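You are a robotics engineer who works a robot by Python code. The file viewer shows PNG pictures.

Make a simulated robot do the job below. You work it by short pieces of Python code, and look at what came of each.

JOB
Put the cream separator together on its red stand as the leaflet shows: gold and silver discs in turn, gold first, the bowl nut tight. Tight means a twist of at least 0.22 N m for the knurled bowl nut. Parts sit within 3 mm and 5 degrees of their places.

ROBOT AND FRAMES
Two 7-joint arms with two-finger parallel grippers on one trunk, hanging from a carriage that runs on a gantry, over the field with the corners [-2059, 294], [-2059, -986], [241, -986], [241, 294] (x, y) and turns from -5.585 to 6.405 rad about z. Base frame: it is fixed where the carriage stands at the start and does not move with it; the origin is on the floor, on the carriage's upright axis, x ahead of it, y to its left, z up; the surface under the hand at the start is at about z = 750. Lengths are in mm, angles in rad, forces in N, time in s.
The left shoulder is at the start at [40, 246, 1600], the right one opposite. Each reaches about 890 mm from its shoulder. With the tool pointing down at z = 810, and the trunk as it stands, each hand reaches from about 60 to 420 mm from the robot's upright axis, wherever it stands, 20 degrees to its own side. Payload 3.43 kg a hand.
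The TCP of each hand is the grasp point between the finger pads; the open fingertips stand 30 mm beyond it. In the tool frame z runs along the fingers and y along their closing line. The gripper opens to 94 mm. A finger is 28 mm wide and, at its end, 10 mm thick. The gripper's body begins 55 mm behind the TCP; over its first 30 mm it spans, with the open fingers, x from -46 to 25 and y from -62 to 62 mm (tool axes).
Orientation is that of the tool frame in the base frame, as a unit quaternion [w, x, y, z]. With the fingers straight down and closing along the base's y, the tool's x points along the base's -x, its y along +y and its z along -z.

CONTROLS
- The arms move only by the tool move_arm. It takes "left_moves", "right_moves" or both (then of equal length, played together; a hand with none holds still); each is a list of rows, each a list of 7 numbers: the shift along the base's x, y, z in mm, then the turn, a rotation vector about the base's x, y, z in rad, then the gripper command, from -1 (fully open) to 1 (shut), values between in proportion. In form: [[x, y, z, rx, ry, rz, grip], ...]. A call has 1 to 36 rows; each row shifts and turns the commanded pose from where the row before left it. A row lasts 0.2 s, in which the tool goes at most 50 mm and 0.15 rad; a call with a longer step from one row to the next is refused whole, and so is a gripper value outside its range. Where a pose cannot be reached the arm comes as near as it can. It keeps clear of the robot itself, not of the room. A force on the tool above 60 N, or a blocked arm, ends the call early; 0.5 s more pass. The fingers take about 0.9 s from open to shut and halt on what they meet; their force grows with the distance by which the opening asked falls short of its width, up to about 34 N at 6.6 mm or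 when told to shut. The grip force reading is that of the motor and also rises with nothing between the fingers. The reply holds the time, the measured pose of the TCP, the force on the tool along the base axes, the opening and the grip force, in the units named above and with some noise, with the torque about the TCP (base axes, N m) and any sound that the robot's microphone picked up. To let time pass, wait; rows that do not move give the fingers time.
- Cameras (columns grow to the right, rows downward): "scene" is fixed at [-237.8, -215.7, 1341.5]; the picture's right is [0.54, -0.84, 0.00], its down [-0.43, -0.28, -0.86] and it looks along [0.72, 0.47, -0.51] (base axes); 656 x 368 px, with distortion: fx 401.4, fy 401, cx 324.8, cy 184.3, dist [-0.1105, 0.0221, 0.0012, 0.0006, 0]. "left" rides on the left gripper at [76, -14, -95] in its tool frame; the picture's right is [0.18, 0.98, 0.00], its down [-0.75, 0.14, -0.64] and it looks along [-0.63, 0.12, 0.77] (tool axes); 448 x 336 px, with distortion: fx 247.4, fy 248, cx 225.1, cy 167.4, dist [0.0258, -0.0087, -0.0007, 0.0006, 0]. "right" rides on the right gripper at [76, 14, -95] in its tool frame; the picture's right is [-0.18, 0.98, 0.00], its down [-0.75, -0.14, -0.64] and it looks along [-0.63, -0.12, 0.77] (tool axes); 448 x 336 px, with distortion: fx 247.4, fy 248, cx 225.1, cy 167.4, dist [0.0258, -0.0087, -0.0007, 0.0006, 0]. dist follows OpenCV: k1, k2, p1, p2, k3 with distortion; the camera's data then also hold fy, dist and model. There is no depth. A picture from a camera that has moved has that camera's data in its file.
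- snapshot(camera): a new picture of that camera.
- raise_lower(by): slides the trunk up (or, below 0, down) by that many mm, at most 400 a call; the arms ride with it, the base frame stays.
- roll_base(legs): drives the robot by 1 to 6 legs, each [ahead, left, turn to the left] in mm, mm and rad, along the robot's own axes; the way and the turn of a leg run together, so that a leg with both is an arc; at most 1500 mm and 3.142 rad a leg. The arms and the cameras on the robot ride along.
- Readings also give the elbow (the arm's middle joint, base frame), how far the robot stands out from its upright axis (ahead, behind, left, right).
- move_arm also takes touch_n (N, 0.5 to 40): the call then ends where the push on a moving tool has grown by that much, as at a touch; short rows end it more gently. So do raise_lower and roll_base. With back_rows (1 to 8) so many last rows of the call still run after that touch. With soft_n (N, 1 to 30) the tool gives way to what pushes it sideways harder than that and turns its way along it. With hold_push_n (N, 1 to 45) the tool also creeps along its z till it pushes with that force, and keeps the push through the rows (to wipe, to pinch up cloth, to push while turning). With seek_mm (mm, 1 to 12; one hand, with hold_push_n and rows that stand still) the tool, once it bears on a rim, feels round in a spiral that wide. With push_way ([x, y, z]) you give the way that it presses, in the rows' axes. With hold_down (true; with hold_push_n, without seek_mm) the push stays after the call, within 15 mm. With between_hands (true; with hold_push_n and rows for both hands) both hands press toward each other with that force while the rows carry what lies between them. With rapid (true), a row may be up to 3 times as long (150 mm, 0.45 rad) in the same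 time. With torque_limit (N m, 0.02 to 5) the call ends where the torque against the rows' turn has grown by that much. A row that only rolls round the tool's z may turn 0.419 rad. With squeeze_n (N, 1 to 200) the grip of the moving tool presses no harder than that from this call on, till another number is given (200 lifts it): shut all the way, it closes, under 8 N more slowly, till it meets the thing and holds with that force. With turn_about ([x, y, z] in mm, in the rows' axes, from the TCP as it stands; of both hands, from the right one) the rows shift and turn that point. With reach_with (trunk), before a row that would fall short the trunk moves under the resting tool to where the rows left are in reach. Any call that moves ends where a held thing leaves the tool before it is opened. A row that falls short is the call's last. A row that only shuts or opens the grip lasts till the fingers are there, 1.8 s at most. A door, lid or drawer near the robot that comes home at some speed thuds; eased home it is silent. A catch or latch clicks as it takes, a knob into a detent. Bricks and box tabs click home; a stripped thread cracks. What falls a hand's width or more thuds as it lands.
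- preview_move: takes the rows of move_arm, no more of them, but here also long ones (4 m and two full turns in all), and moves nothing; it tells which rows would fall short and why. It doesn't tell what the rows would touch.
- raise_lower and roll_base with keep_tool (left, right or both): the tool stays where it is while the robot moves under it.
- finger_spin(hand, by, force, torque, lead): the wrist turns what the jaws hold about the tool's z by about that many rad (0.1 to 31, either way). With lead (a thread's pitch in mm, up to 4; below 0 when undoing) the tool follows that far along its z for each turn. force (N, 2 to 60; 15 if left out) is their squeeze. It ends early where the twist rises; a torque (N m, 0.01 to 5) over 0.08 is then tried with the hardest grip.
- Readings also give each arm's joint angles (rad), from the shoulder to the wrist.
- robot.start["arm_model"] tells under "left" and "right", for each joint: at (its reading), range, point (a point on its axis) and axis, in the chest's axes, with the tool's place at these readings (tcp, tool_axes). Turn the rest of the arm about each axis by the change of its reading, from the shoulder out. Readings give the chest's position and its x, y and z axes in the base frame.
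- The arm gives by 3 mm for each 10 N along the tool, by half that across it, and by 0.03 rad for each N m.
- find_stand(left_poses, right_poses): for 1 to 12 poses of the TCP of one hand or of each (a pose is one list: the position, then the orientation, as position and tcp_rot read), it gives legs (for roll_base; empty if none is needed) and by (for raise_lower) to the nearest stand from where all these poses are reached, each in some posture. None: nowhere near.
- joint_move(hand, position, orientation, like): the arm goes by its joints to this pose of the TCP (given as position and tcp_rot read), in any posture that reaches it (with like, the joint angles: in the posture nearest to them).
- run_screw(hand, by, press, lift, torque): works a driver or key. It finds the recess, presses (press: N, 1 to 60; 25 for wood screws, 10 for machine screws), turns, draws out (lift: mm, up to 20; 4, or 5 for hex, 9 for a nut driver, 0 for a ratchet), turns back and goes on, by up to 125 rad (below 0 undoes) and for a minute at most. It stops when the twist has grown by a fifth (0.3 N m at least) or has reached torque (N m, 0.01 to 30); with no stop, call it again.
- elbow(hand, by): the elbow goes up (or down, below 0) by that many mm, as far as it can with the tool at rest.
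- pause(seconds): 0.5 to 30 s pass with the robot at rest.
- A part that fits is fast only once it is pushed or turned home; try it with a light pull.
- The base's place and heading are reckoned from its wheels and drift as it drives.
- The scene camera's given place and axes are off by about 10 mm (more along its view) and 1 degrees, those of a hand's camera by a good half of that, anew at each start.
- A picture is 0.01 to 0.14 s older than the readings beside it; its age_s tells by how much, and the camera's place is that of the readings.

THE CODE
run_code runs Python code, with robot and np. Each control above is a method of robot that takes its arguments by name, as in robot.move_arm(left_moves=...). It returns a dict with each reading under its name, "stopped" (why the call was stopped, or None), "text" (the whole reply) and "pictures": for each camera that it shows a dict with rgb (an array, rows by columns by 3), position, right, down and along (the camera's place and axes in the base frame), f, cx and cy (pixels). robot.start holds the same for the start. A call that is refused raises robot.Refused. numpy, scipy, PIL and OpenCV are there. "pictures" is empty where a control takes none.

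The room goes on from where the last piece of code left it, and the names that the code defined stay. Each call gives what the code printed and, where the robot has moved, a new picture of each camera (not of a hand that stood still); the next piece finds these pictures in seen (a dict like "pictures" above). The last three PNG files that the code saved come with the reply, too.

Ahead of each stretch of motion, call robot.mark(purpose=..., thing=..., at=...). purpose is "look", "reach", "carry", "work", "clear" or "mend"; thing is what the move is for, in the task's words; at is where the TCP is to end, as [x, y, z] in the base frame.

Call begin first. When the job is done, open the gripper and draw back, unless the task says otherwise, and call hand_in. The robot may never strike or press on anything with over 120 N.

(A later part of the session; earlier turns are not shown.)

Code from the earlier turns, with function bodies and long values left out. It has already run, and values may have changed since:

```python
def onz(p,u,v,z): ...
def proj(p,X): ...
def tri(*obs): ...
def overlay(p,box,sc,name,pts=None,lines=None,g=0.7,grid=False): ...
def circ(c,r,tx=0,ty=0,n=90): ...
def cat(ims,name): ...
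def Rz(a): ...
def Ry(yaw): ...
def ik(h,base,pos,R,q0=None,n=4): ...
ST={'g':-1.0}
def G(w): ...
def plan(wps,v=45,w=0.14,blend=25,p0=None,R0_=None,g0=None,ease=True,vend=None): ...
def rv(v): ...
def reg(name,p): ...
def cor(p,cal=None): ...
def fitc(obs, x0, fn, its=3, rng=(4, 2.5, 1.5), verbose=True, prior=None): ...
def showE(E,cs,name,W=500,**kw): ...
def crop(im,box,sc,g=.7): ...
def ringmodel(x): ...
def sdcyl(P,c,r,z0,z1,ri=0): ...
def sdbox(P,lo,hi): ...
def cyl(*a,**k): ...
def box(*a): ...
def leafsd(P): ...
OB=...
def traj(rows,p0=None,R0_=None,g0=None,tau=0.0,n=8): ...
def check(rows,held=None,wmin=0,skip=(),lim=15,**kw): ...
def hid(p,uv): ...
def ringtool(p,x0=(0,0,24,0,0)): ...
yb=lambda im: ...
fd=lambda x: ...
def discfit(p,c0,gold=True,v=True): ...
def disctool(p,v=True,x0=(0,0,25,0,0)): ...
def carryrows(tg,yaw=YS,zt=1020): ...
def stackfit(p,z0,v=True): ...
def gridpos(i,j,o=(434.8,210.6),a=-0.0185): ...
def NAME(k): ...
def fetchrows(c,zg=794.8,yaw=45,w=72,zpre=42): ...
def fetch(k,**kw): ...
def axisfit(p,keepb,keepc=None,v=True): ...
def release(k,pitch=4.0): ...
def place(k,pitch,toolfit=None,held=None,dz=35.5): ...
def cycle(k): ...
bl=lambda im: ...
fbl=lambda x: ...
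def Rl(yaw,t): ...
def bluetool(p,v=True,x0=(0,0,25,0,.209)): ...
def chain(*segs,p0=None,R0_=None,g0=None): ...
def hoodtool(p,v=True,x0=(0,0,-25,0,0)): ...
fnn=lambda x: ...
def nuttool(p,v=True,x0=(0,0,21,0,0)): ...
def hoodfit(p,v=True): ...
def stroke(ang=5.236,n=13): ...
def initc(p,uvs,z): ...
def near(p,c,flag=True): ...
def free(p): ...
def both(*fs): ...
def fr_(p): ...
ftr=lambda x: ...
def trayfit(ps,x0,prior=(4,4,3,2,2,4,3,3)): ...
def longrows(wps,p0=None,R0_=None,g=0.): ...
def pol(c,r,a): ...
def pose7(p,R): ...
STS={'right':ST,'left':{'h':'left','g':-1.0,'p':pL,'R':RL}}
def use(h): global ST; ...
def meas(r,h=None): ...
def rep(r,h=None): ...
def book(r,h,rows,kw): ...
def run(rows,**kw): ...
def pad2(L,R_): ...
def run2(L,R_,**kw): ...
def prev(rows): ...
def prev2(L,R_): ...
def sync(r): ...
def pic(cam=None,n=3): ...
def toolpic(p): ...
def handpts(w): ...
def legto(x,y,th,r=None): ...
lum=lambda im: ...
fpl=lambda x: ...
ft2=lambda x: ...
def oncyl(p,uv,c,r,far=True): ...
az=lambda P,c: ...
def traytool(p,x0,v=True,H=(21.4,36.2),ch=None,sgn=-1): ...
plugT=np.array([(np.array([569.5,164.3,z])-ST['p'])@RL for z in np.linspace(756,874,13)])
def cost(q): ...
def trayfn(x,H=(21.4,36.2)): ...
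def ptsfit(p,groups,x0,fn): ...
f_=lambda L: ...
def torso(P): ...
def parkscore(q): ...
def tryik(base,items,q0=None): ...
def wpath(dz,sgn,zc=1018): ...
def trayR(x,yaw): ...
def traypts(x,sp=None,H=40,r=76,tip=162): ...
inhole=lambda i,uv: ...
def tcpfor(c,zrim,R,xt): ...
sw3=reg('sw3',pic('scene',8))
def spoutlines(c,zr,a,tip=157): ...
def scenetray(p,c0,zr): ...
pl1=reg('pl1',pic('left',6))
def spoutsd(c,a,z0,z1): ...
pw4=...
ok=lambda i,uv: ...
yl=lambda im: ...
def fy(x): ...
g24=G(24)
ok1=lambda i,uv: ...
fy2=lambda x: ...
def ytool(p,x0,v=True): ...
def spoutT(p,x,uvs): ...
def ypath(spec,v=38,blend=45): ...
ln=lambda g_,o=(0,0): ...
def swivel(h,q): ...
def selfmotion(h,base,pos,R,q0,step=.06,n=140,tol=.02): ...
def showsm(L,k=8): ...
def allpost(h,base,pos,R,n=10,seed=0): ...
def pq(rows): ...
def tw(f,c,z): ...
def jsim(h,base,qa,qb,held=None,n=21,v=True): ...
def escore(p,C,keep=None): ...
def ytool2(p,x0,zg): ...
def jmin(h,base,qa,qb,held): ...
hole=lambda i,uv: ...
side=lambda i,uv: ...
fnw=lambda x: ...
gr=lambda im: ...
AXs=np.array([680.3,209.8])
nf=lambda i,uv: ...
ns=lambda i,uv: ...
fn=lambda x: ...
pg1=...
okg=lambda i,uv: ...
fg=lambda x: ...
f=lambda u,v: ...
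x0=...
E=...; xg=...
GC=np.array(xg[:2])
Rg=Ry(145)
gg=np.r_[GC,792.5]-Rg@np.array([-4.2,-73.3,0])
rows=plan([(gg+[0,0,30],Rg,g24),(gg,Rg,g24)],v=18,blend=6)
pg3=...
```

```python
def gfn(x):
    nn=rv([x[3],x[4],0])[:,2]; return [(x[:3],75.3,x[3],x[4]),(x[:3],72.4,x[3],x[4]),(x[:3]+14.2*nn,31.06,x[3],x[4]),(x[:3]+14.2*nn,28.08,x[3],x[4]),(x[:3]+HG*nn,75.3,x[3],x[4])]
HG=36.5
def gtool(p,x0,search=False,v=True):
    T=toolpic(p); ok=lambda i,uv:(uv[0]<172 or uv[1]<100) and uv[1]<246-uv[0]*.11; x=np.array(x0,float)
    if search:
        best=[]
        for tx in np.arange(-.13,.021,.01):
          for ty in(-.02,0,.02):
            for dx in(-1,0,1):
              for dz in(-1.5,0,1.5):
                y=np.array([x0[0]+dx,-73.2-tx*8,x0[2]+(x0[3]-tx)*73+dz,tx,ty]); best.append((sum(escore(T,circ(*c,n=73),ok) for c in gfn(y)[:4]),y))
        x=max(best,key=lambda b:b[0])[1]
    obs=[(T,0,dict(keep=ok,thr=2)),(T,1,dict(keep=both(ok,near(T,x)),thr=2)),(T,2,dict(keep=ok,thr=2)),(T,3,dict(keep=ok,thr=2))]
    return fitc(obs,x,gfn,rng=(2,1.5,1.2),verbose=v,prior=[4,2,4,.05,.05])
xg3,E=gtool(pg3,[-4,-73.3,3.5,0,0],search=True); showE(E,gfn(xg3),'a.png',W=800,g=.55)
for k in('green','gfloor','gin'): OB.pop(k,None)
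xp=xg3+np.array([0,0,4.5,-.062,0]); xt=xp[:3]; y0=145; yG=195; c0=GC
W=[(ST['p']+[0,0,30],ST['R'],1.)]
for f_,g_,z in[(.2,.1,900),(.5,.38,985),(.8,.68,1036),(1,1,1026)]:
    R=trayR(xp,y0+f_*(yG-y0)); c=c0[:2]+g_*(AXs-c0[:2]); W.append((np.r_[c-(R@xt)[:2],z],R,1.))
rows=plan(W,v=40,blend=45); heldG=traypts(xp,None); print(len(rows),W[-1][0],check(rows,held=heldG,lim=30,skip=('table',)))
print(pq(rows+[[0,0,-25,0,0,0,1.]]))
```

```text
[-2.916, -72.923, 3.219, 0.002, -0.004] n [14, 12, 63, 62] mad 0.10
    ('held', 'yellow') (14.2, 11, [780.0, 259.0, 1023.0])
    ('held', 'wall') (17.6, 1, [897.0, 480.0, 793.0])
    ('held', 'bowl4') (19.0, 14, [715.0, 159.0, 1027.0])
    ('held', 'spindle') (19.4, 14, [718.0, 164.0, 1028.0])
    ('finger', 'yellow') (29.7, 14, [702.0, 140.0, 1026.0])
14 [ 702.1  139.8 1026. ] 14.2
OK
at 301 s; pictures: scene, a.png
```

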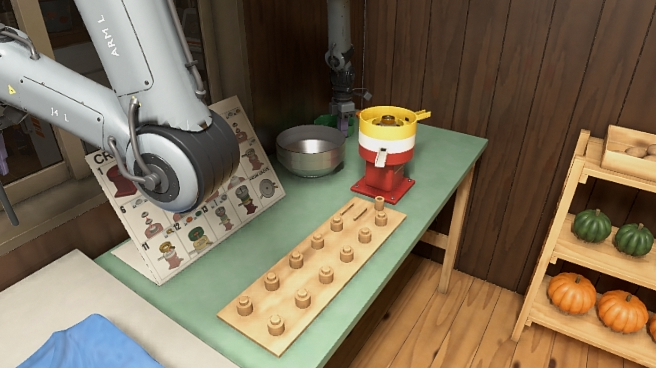

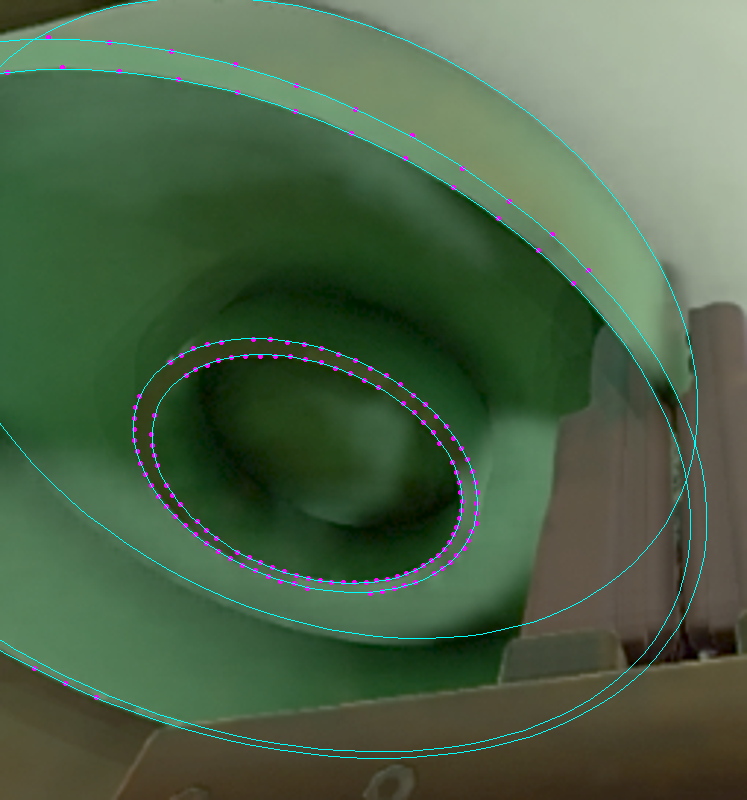

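```python
W=[(ST['p']+[0,0,30],ST['R'],1.)]
for f_,g_,z in[(.2,.1,905),(.5,.36,1000),(.8,.68,1044),(1,1,1028)]:
    R=trayR(xp,y0+f_*(yG-y0)); c=c0[:2]+g_*(AXs-c0[:2]); W.append((np.r_[c-(R@xt)[:2],z],R,1.))
rows=plan(W,v=40,blend=45); print(len(rows),check(rows,held=heldG,lim=25,skip=('table',)))
if prev(rows):
    robot.mark(purpose='carry',thing='green cup',at=tcpfor(AXs,1001.5,W[-1][1],xt).round(1).tolist())
    r=run(rows)
    pg4=reg('pg4',pic('right',6)); sg4=reg('sg4',pic('scene',8)); xg4,E=gtool(pg4,xp,search=True)
    cw=ST['p']+ST['R']@xg4[:3]; print(cw,np.round(ST['R']@rv([xg4[3],xg4[4],0])[:,2],3).tolist())
    overlay(pg4,(0,0,300,260),3.6,'b.png',lines=[proj(cor(pg4),circ((*AXs,z),75.3)) for z in(965,929)],pts=np.vstack([e[2] for e in E]))
    cat([crop(sg4['rgb'],(345,75,435,165),11,g=.9)],'a.png')
```

```text
('held', 'wall') (17.6, 1, [897.0, 480.0, 793.0])
    ('held', 'yellow') (18.7, 14, [702.0, 140.0, 1028.0])
    ('held', 'bowl4') (22.1, 14, [715.0, 159.0, 1030.0])
    ('held', 'spindle') (22.8, 14, [718.0, 164.0, 1031.0])
14 17.6
every row is in reach
r t 304.5 stop None tcp [ 702.3  139.7 1028.3] yaw -165.1 zax [-0.012, 0.056, -0.998] F [-0.2, 0.4, -0.6] T [-0.1, -0.04, -0.04] w 5.3 gf 33.8 q [-0.48, 1.42, -2.1, 2.01, 1.17, -0.32, -0.52] elbow [805.8, 361.9, 1418.7] chest 1480.4
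  err [ 0.6 -0.3  0.7] [-0.0063, 0.0002, -0.0033]
[-2.823, -73.014, 4.502, -0.013, -0.01] n [16, 12, 72, 72] mad 0.17
[ 680.8  209.6 1028. ] [-0.018, 0.041, -0.999]
at 305 s; pictures: scene, right, b.png, a.png
```

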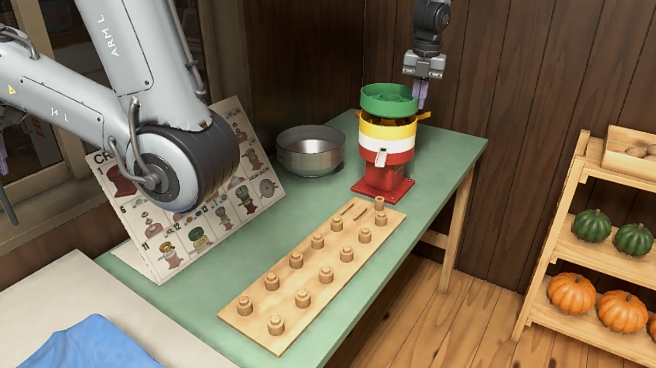

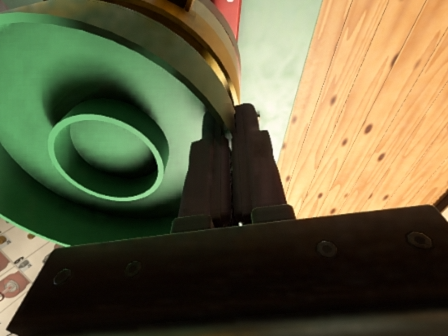

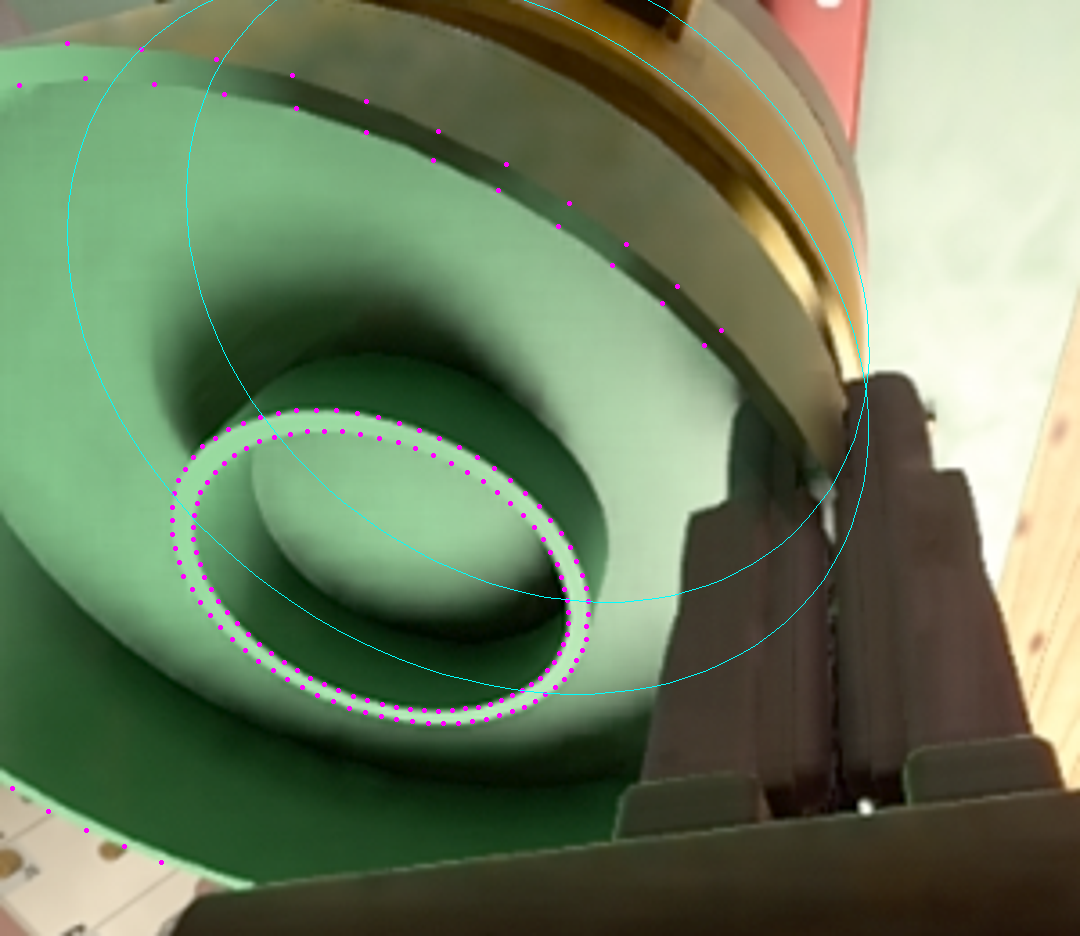

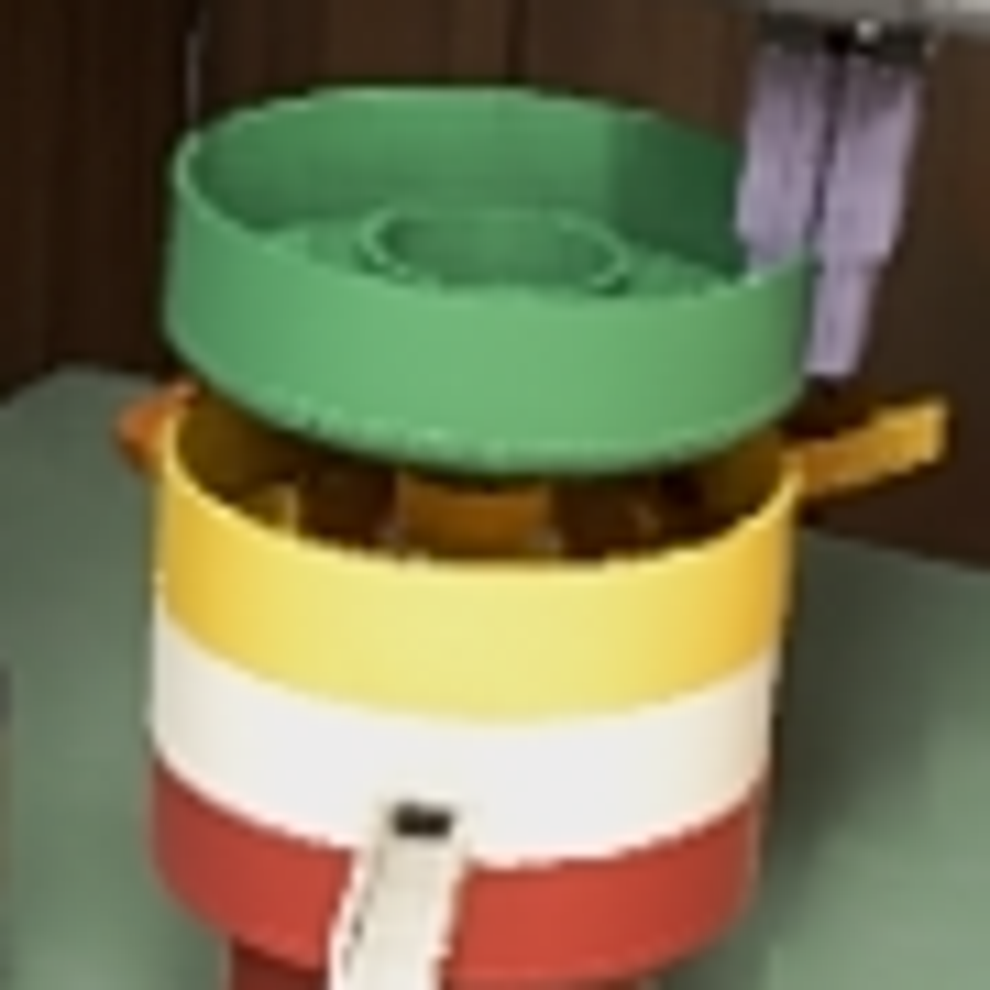

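```python
cat([crop(pg4['rgb'],(110,0,250,115),8,g=.6)],'a.png')
arc=lambda i,uv:140<uv[0]<240 and uv[1]<100
fn=lambda x:[((x[0],x[1],x[2]),75.3),((x[0],x[1],x[2]),72.4),((x[0],x[1],x[2]-36.2),75.3)]
x,E=fitc([(pg4,0,dict(keep=arc)),(pg4,2,dict(keep=lambda i,uv:196<uv[0]<240 and uv[1]<70))],[678.5,210.7,965],fn,rng=(2.5,1.5,1.2),prior=[2,2,.5])
showE(E,fn(x),'b.png',W=900)
```

```text
[679.742, 210.66, 964.992] n [12, 7] mad 0.06
at 305 s; pictures: a.png, b.png
```

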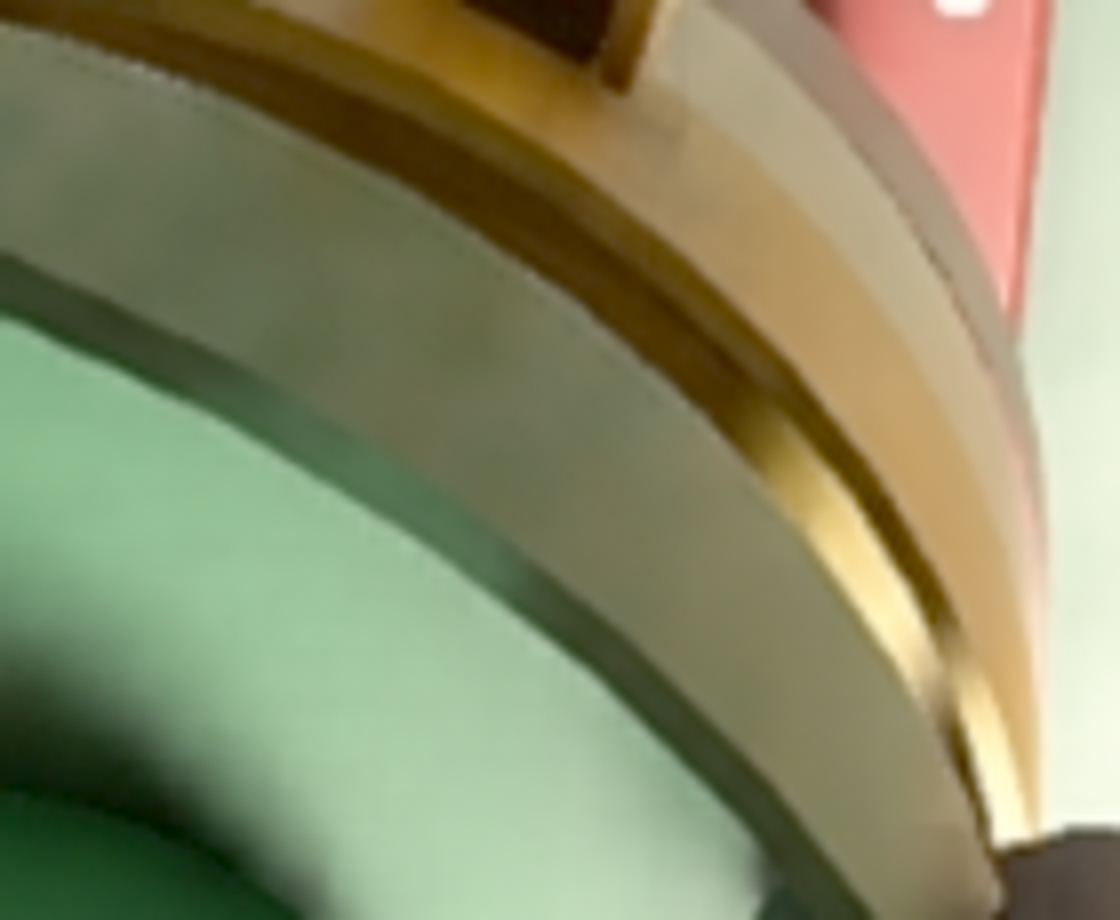

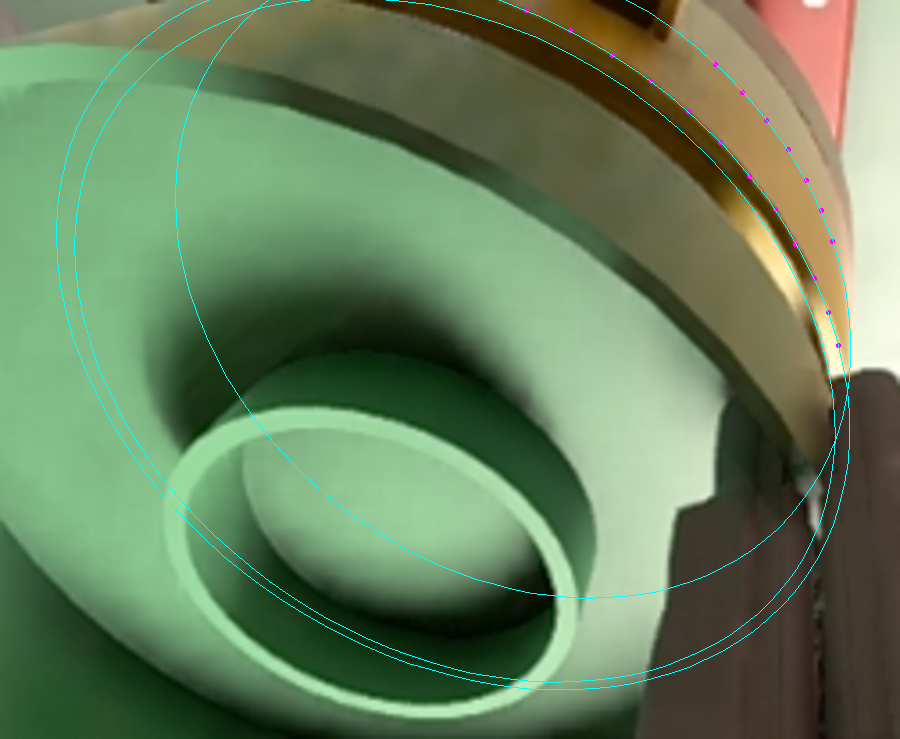

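```python
xp=xg4.copy(); xp[4]=-.007; xt=xp[:3]; AXg=np.array([679.9,210.4]); Rw=trayR(xp,195)
rows=plan([(tcpfor(AXg,1019,Rw,xt),Rw,1.),(tcpfor(AXg,1010.5,Rw,xt),Rw,1.)],v=9,blend=4); print(len(rows),check(rows,held=traypts(xp,None),lim=8))
if prev(rows):
    r=run(rows)
    pg5=reg('pg5',pic('right',5)); sg5=reg('sg5',pic('scene',8)); xg5,E=gtool(pg5,xg4)
    cw=ST['p']+ST['R']@xg5[:3]; print(cw,np.round(ST['R']@rv([xg5[3],xg5[4],0])[:,2],3).tolist())
    overlay(pg5,(0,0,300,200),3.6,'b.png',lines=[proj(cor(pg5),circ((*AXg,965),75.3)),proj(cor(pg5),circ(cw-[0,0,36.2],75.3))])
    cat([crop(sg5['rgb'],(345,75,435,165),11,g=.9)],'a.png')
```

```text
('held', 'yellow') (4.5, 3, [702.0, 141.0, 1014.0])
3 4.5
every row is in reach
r t 305.4 stop None tcp [ 701.6  140.6 1014.3] yaw -164.9 zax [0.001, 0.016, -1.0] F [0.2, 0.7, -1.5] T [-0.11, -0.06, 0.0] w 5.3 gf 33.5 q [-0.45, 1.43, -2.08, 2.01, 1.08, -0.36, -0.5] elbow [803.2, 366.7, 1419.9] chest 1480.4
  err [0.1 0.2 0.5] [0.0038, 0.0058, 0.0021]
[-2.822, -73.019, 4.46, -0.012, -0.009] n [16, 12, 72, 72] mad 0.17
[ 679.9  210.5 1010.9] [-0.005, 0.002, -1.0]
at 305 s; pictures: scene, right, b.png, a.png
```

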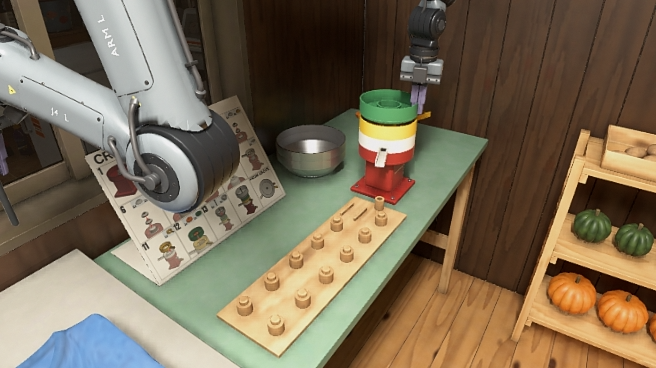

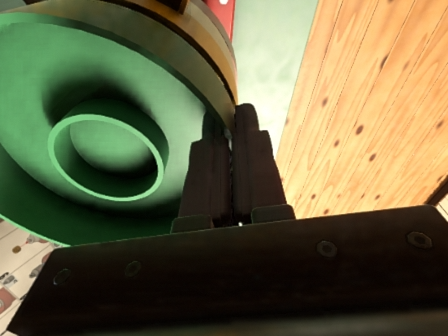

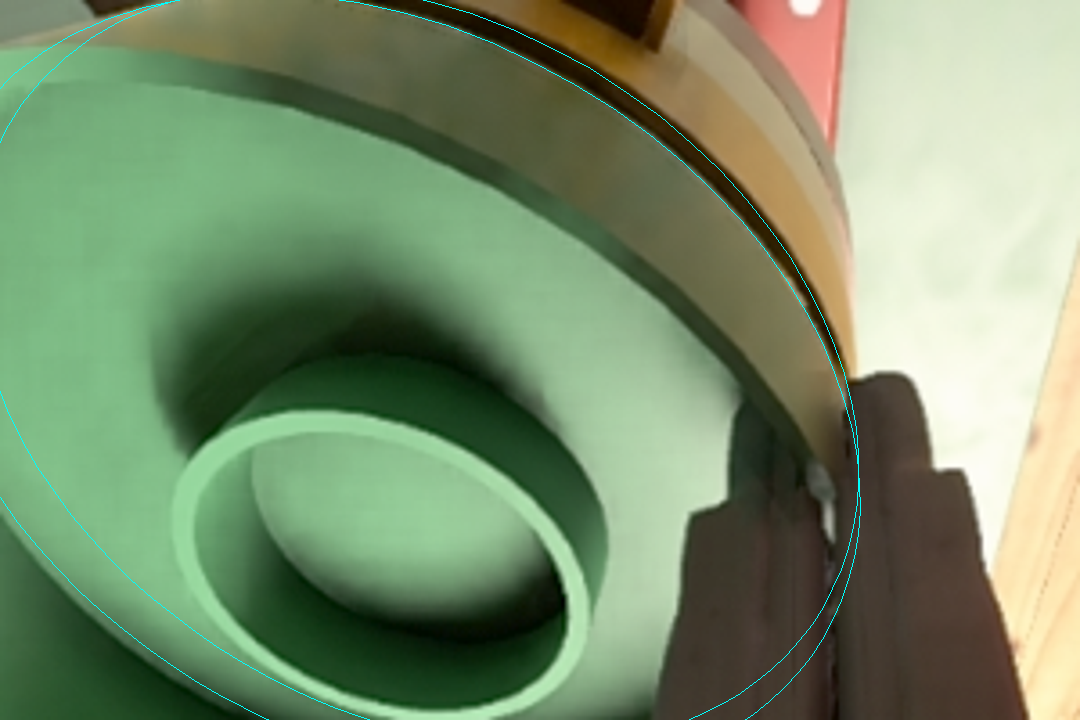

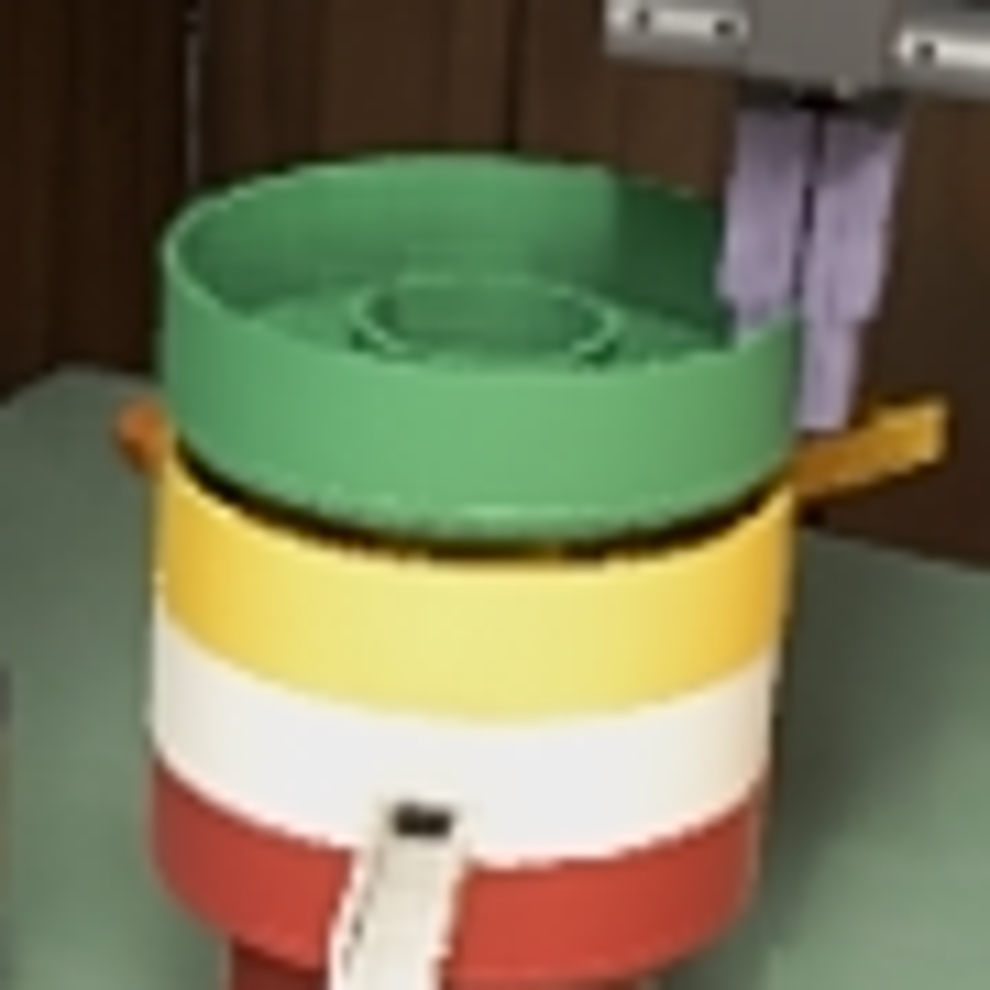

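```python
rows=[[0,0,-4,0,-.002,0,1.],[0,0,-3,0,-.002,0,1.]]+[[0,0,-1.5,0,0,0,1.]]*7
r=run(rows,touch_n=4)
pg6=reg('pg6',pic('right',5)); sg6=reg('sg6',pic('scene',8)); xg6,E=gtool(pg6,xg5)
cw=ST['p']+ST['R']@xg6[:3]; print(cw,np.round(ST['R']@rv([xg6[3],xg6[4],0])[:,2],3).tolist())
overlay(pg6,(0,0,300,200),3.6,'b.png')
cat([crop(sg6['rgb'],(345,75,435,165),11,g=.9)],'a.png')
```

```text
r t 307.1 stop stopped in row 6 (right hand): the force on the tool changed by as much as was asked; the  tcp [ 701.5  141.1 1003.9] yaw -164.9 zax [0.005, 0.018, -1.0] F [-0.6, 0.5, -0.2] T [-0.08, 0.05, -0.01] w 5.3 gf 33.4 q [-0.44, 1.41, -2.07, 1.99, 1.05, -0.38, -0.48] elbow [802.4, 362.8, 1412.7] chest 1480.4
  err [-0.   0.5  7.1] [0.0021, -0.0009, 0.0012]
[-2.718, -72.969, 4.241, -0.011, -0.008] n [16, 12, 72, 72] mad 0.12
[ 679.9  210.9 1000.8] [0.001, 0.005, -1.0]
at 307 s; pictures: scene, right, b.png, a.png
```

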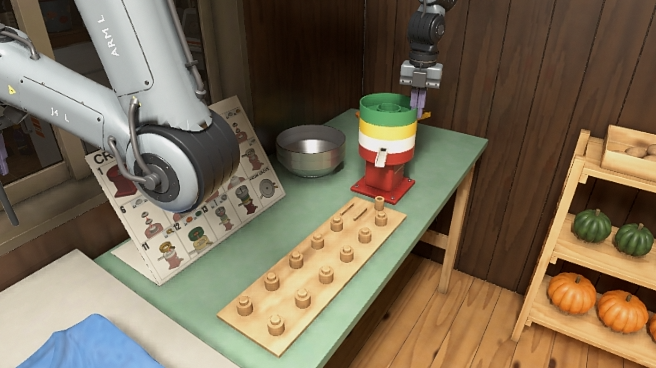

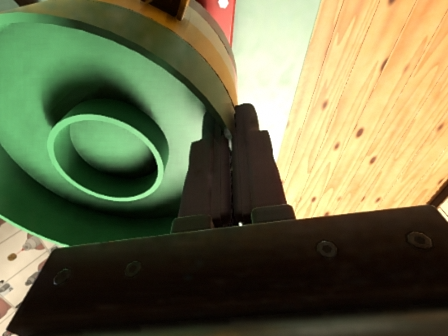

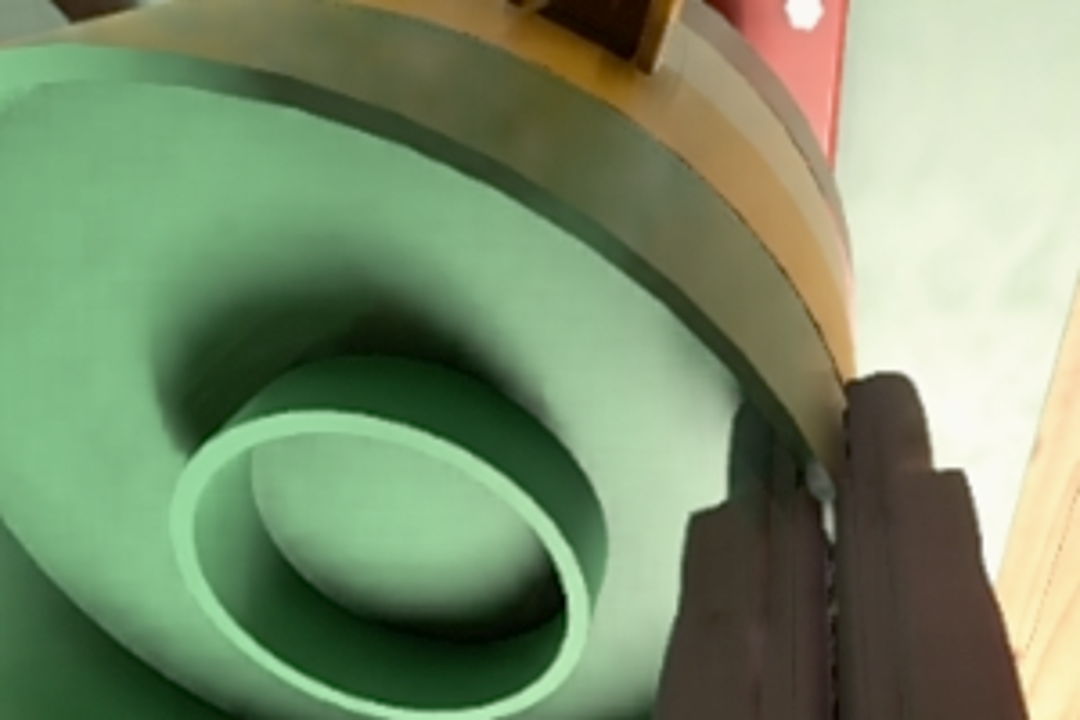

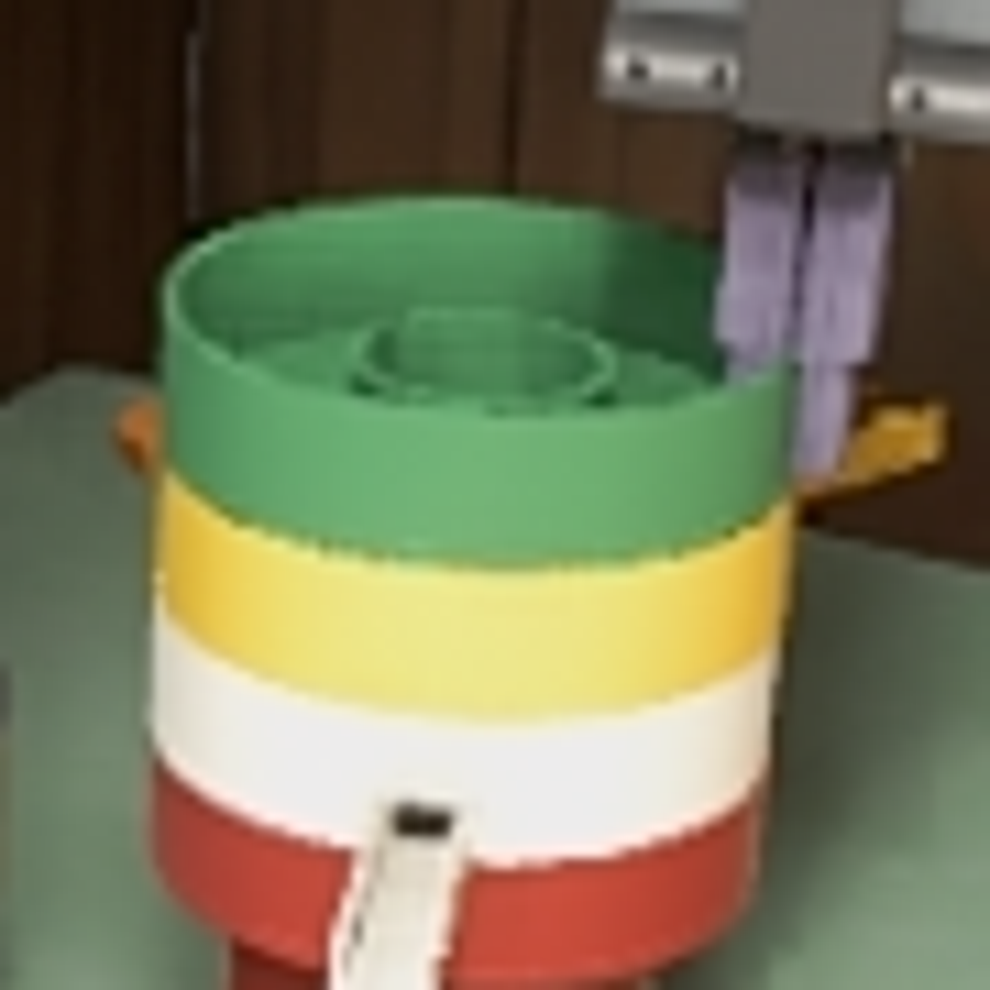

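```python
OB['green']=cyl(AXg,75.4,965,1001,ri=72.3); OB['gfloor']=cyl(AXg,75,965,969); OB['gin']=cyl(AXg,31,965,987,ri=28)
FC=np.array([1122.,530.]); qn=np.array(r['right_joint angles'])
for ln_ in(20,25,30,35):
    R=Rl(196,-ln_); tip=np.r_[FC,764]; p=tip-R@np.array([-11,0,29.])
    for zc in(1330,1300,1270,1240):
        e,m,q,el=ik('right',np.array([238.5,245.8,zc,102.9]),p,R,q0=[0,1.5,-1.5,.6,0,.5,-.2],n=1)
        if e<1 : print(ln_,zc,p.round(),round(e,1),round(m,2),np.round(q,2).tolist(),el.round())
qL=np.array(r['left_joint angles']); Bn=np.array([238.5,245.8,1480.4,102.9]); print(STS['left']['p'])
for ah,lf,dz in[(330,400,-300),(330,430,-270),(300,450,-270),(280,470,-250),(350,380,-280)]:
    for yw,ln_ in((0,15),(20,15)):
        pw=Rz(np.radians(102.9))@np.array([ah,lf,dz])+Bn[:3]; e,m,q,el=ik('left',Bn,pw,Rl(102.9+yw,ln_),q0=qL,n=1); print((ah,lf,dz,yw),pw.round(),round(e,1),round(m,2),np.round(q,2).tolist(),el.round())
```

```text
20 1300 [1122.  530.  795.] 0.0 0.4 [0.12, 1.3, -1.49, 0.43, -0.18, 0.51, -0.22] [ 776.  427. 1181.]
20 1270 [1122.  530.  795.] 0.0 0.6 [-0.07, 1.44, -1.22, 0.63, -0.25, 0.43, -0.3] [ 792.  419. 1197.]
20 1240 [1122.  530.  795.] 0.0 0.75 [-0.09, 1.56, -1.28, 0.78, -0.18, 0.42, -0.19] [ 798.  421. 1206.]
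25 1330 [1120.  529.  795.] 0.0 0.35 [0.1, 1.22, -1.5, 0.38, -0.12, 0.39, -0.19] [ 766.  424. 1185.]
25 1300 [1120.  529.  795.] 0.0 0.6 [-0.08, 1.38, -1.21, 0.63, -0.2, 0.29, -0.29] [ 788.  416. 1206.]
25 1270 [1120.  529.  795.] 0.0 0.76 [-0.11, 1.5, -1.27, 0.79, -0.15, 0.27, -0.19] [ 796.  418. 1217.]
25 1240 [1120.  529.  795.] 0.0 0.87 [-0.11, 1.61, -1.32, 0.91, -0.11, 0.26, -0.13] [ 799.  421. 1221.]
30 1330 [1117.  529.  795.] 0.0 0.54 [-0.07, 1.29, -1.2, 0.58, -0.17, 0.17, -0.31] [ 778.  413. 1207.]
30 1300 [1117.  529.  795.] 0.0 0.73 [-0.11, 1.43, -1.25, 0.76, -0.13, 0.13, -0.21] [ 792.  415. 1221.]
30 1270 [1117.  529.  795.] 0.0 0.86 [-0.12, 1.54, -1.3, 0.9, -0.1, 0.11, -0.14] [ 798.  418. 1228.]
30 1240 [1117.  529.  795.] 0.0 0.93 [-0.11, 1.63, -1.34, 1.0, -0.08, 0.11, -0.1] [ 800.  422. 1231.]
35 1330 [1115.  528.  794.] 0.0 0.66 [-0.11, 1.32, -1.21, 0.69, -0.11, 0.02, -0.26] [ 783.  410. 1218.]
35 1300 [1115.  528.  794.] 0.0 0.82 [-0.12, 1.45, -1.27, 0.85, -0.09, -0.02, -0.17] [ 794.  414. 1228.]
35 1270 [1115.  528.  794.] 0.0 0.94 [-0.12, 1.55, -1.32, 0.98, -0.07, -0.03, -0.12] [ 799.  418. 1233.]
35 1240 [1115.  528.  794.] 0.0 0.92 [-0.12, 1.65, -1.35, 1.07, -0.06, -0.04, -0.08] [ 800.  422. 1235.]
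[ -94.2  512.7 1093.2]
(330, 400, -300, 0) [-225.  478. 1180.] 19.4 0.0 [-0.11, -0.1, 0.51, 2.42, 0.21, -2.01, -0.69] [  10.  224. 1141.]
(330, 400, -300, 20) [-225.  478. 1180.] 10.6 0.0 [-0.11, -0.1, 0.51, 2.44, 0.02, -2.01, -0.19] [  10.  225. 1141.]
(330, 430, -270, 0) [-254.  471. 1210.] 41.7 0.0 [-0.05, -0.1, 0.6, 2.42, 0.18, -2.01, -0.75] [   3.  244. 1141.]
(330, 430, -270, 20) [-254.  471. 1210.] 31.6 0.0 [-0.04, -0.1, 0.6, 2.43, 0.02, -2.01, -0.29] [   3.  244. 1141.]
(300, 450, -270, 0) [-267.  438. 1210.] 46.1 0.0 [-0.09, -0.1, 0.66, 2.45, 0.27, -2.01, -0.88] [   6.  226. 1141.]
(300, 450, -270, 20) [-267.  438. 1210.] 33.6 0.0 [-0.09, -0.1, 0.67, 2.47, 0.13, -2.01, -0.43] [   5.  227. 1141.]
(280, 470, -250, 0) [-282.  414. 1230.] 62.9 0.0 [-0.1, -0.1, 0.73, 2.48, 0.3, -2.01, -0.96] [   5.  223. 1141.]
(280, 470, -250, 20) [-282.  414. 1230.] 49.0 0.0 [-0.09, -0.1, 0.74, 2.5, 0.17, -2.01, -0.53] [   4.  225. 1140.]
(350, 380, -280, 0) [-210.  502. 1200.] 29.6 0.0 [-0.08, -0.1, 0.44, 2.43, 0.12, -2.01, -0.55] [   9.  236. 1141.]
(350, 380, -280, 20) [-210.  502. 1200.] 23.4 0.0 [-0.09, -0.06, 0.42, 2.44, 0.0, -2.01, -0.08] [  -1.  228. 1140.]
at 307 s; pictures: none, as the robot has not moved
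```

```python
for ah,lf,dz in[(330,330,-330),(330,360,-325),(320,380,-320),(345,330,-330)]:
    for yw,ln_ in((10,15),(10,25),(25,25),(10,35)):
        pw=Rz(np.radians(102.9))@np.array([ah,lf,dz])+Bn[:3]; Rw_=Rl(102.9+yw,ln_); e,m,q,el=ik('left',Bn,pw,Rw_,q0=qL,n=1)
        tipw=pw+Rw_@plugT[0]-[0,0,180]
        if e<1.5: print((ah,lf,dz,yw,ln_),pw.round(),round(m,2),np.round(q,2).tolist(),el.round(),'tip',tipw.round())
# counter top from two left-camera heights
cat([crop(pic('left')['rgb'],(0,0,448,336),2.2)],'a.png')
```

```text
(330, 330, -330, 10, 15) [-157.  494. 1150.] 0.04 [-0.29, 0.39, -0.04, 2.46, 0.74, -1.97, -0.29] [-121.  144. 1170.] tip [-160.  498.  844.]
(330, 330, -330, 10, 25) [-157.  494. 1150.] 0.0 [-0.36, 0.51, -0.17, 2.51, 1.07, -1.75, -0.41] [-151.  119. 1191.] tip [-168.  519.  846.]
(330, 330, -330, 25, 25) [-157.  494. 1150.] 0.0 [-0.32, 0.77, -0.34, 2.51, 0.99, -1.75, 0.18] [-221.  130. 1233.] tip [-174.  515.  846.]
(330, 360, -325, 10, 15) [-186.  487. 1155.] 0.0 [-0.28, 0.34, 0.08, 2.43, 0.75, -2.0, -0.43] [-111.  148. 1166.] tip [-189.  492.  849.]
(330, 360, -325, 10, 25) [-186.  487. 1155.] 0.02 [-0.36, 0.33, 0.03, 2.49, 0.97, -1.79, -0.59] [ -99.  123. 1170.] tip [-197.  512.  851.]
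(330, 360, -325, 25, 25) [-186.  487. 1155.] 0.01 [-0.4, 0.51, -0.06, 2.5, 0.83, -1.76, -0.02] [-151.  109. 1195.] tip [-203.  508.  851.]
(320, 380, -320, 10, 15) [-203.  473. 1160.] 0.0 [-0.24, 0.05, 0.34, 2.45, 0.38, -2.01, -0.45] [ -26.  175. 1145.] tip [-206.  477.  854.]
(320, 380, -320, 10, 25) [-203.  473. 1160.] 0.01 [-0.37, 0.29, 0.12, 2.5, 1.0, -1.83, -0.71] [ -88.  122. 1167.] tip [-215.  498.  856.]
(320, 380, -320, 25, 25) [-203.  473. 1160.] 0.0 [-0.42, 0.49, 0.01, 2.51, 0.94, -1.78, -0.17] [-146.  102. 1196.] tip [-221.  494.  856.]
(345, 330, -330, 10, 15) [-160.  508. 1150.] 0.03 [-0.24, 0.36, -0.03, 2.42, 0.7, -1.98, -0.28] [-117.  160. 1165.] tip [-163.  513.  844.]
(345, 330, -330, 10, 25) [-160.  508. 1150.] 0.04 [-0.33, 0.4, -0.1, 2.48, 0.91, -1.75, -0.39] [-120.  131. 1174.] tip [-172.  533.  846.]
(345, 330, -330, 25, 25) [-160.  508. 1150.] 0.03 [-0.35, 0.52, -0.14, 2.48, 0.64, -1.75, 0.22] [-153.  123. 1191.] tip [-178.  529.  846.]
(345, 330, -330, 10, 35) [-160.  508. 1150.] 0.0 [-0.37, 0.28, -0.15, 2.51, 1.22, -1.5, -0.76] [ -78.  124. 1164.] tip [-180.  553.  853.]
at 307 s; pictures: a.png
```

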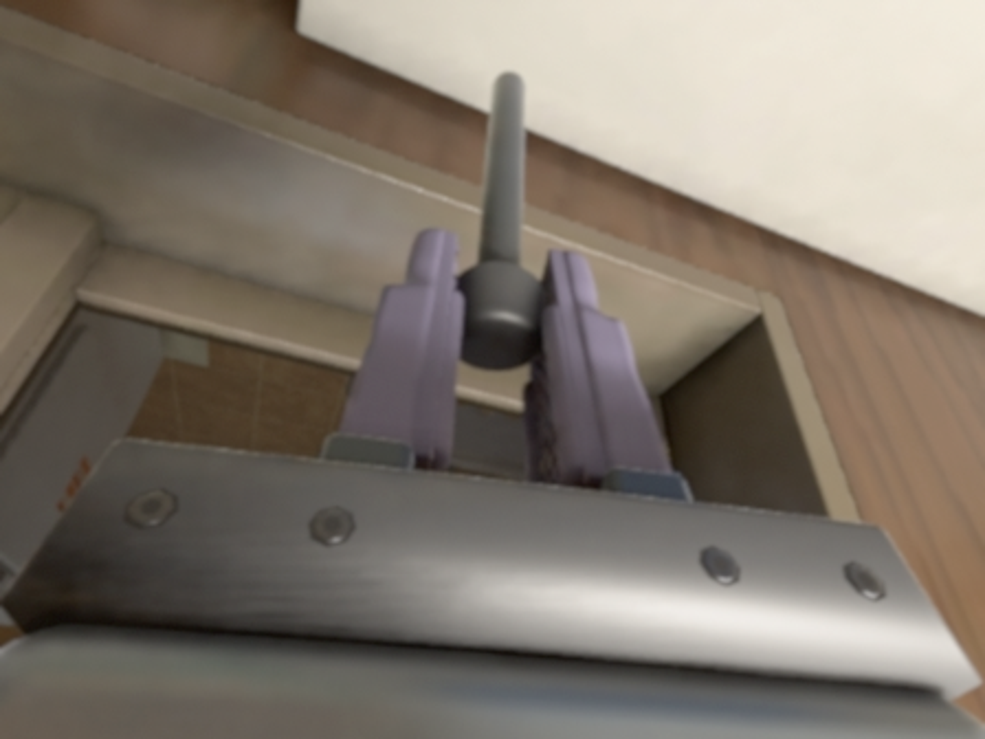

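```python
pl3=pic('left',4)
X,res=tri((cor(pl3),134.8,14.7),(cor(sw3),216/2.8-.5,697/2.8-.5)); print(X,res)
print('tip',STS['left']['p']+STS['left']['R']@plugT[0])
sg=pic('scene',4); cat([crop(sg['rgb'],(0,100,200,368),3.5)],'a.png')
```

```text
[  9.2 624.6 792.6] [0.7, 0.7]
tip [-96.7 517.3 966.3]
at 307 s; pictures: a.png
```

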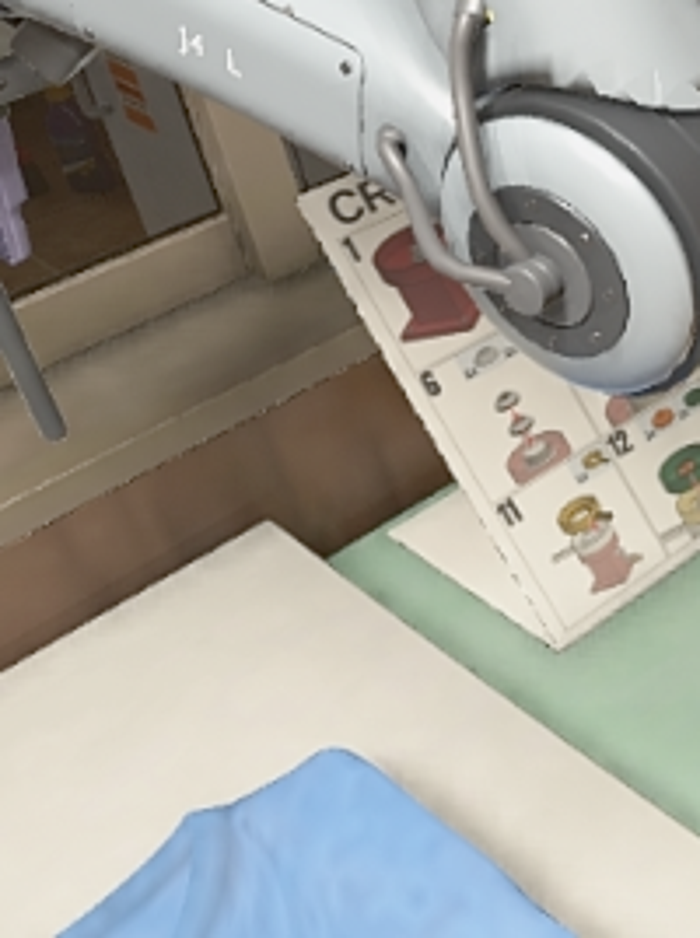

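```python
print('shirt',onz(cor(sw3),95,313,800))
LN=26
for yw in(120,160,196,230,260,290):
    R=Rl(yw,-LN); o=[]
    for z in(1035,982):
        p=np.r_[AXg,z]-R@np.array([-11,0,29.]); e,m,q,el=ik('right',Bn,p,R,q0=qn,n=1); o.append((round(e,1),round(m,2),np.round(q,2).tolist()))
    print(yw,p.round(),o)
Rf=Rl(196,-LN); pf=np.r_[FC,764]-Rf@np.array([-11,0,29.]); print(pf)
p=ST['p']; R=ST['R']; go=G(22); gF=G(30)
rows=[[0,0,0,0,0,0,go]]+plan([(p+[0,0,45],R,go),(p+[25,15,68],Ry(195),go),((900,330,1060),Rl(196,-12),gF),(pf+[-12,-4,200],Rf,gF)],v=42,blend=24,g0=go)
print(len(rows),check(rows[1:],g0=go,lim=20)); print(pq(rows))
print(pq(rows+[[4,1.3,-17,0,0,0,gF]]*3))
```

```text
shirt [-67.5 404.7 800. ]
120 [ 678.  213. 1013.] [(np.float64(0.0), np.float64(0.08), [-0.28, 1.81, -1.59, 2.44, -0.19, -0.75, 1.41]), (np.float64(0.0), np.float64(0.22), [-0.27, 1.65, -1.53, 2.29, -0.29, -0.75, 1.48])]
160 [ 677.  211. 1013.] [(np.float64(0.0), np.float64(0.07), [-0.51, 1.52, -1.8, 2.44, 1.12, -1.08, -0.25]), (np.float64(0.0), np.float64(0.21), [-0.43, 1.48, -1.7, 2.3, 0.68, -1.13, 0.12])]
196 [ 677.  210. 1013.] [(np.float64(22.4), np.float64(0.0), [-1.15, 1.34, -1.24, 2.32, 1.47, -0.78, -1.15]), (np.float64(0.0), np.float64(0.0), [-1.06, 1.18, -1.22, 2.18, 1.47, -0.83, -1.24])]
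230 [ 678.  208. 1013.] [(np.float64(33.4), np.float64(0.0), [-1.15, 1.32, -1.31, 2.19, 1.47, -0.48, -1.59]), (np.float64(0.0), np.float64(0.0), [-1.15, 1.16, -1.21, 2.06, 1.47, -0.49, -1.67])]
260 [ 679.  208. 1013.] [(np.float64(22.4), np.float64(0.0), [-1.15, 1.34, -1.38, 2.09, 1.47, -0.22, -1.95]), (np.float64(0.0), np.float64(0.0), [-1.0, 1.22, -1.45, 1.95, 1.47, -0.27, -1.94])]
290 [ 681.  208. 1013.] [(np.float64(0.0), np.float64(0.0), [-1.06, 1.39, -1.55, 2.0, 1.47, -0.0, -2.29]), (np.float64(0.0), np.float64(0.08), [-0.84, 1.31, -1.66, 1.87, 1.39, -0.08, -2.23])]
[1119.3  529.2  794.9]
    ('finger', 'gfloor') (5.3, 1, [702.0, 141.0, 1004.0])
    ('finger', 'green') (6.5, 2, [705.0, 143.0, 1030.0])
    ('finger', 'yellow') (10.6, 1, [702.0, 141.0, 1004.0])
    ('finger', 'gin') (20.0, 2, [702.0, 142.0, 1019.0])
17 5.3
OK
OK
at 307 s; pictures: scene
```

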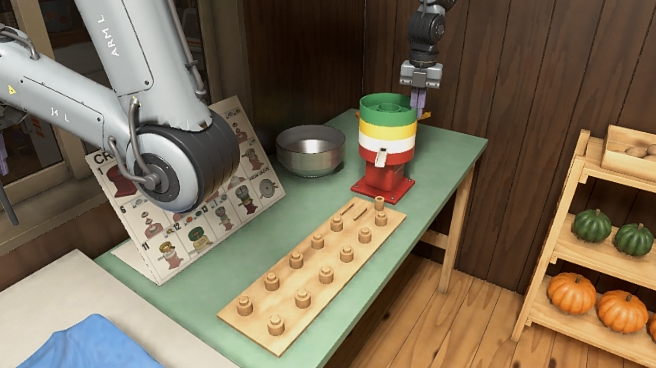

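```python
q_=cor(sg6)
cat([crop(sg6['rgb'],(420,110,560,330),4.5,g=.6)],'a.png')
print('table far corners',onz(q_,488,139,750),onz(q_,352,108,750), onz(cor(pw4),413,185,750))
for uv in[(462,272),(490,283),(515,292)]: print('floor line',onz(q_,*uv,0))
cat([crop(pl1['rgb'],(0,110,180,220),6,g=.55)],'b.png')
```

```text
table far corners [1186.3   39.2  750. ] [1185.4  611.4  750. ] [1192.7   43.9  750. ]
floor line [1309.8   45.8    0. ]
floor line [1307.8  -90.9    0. ]
floor line [1311.3 -206.3    0. ]
at 307 s; pictures: a.png, b.png
```

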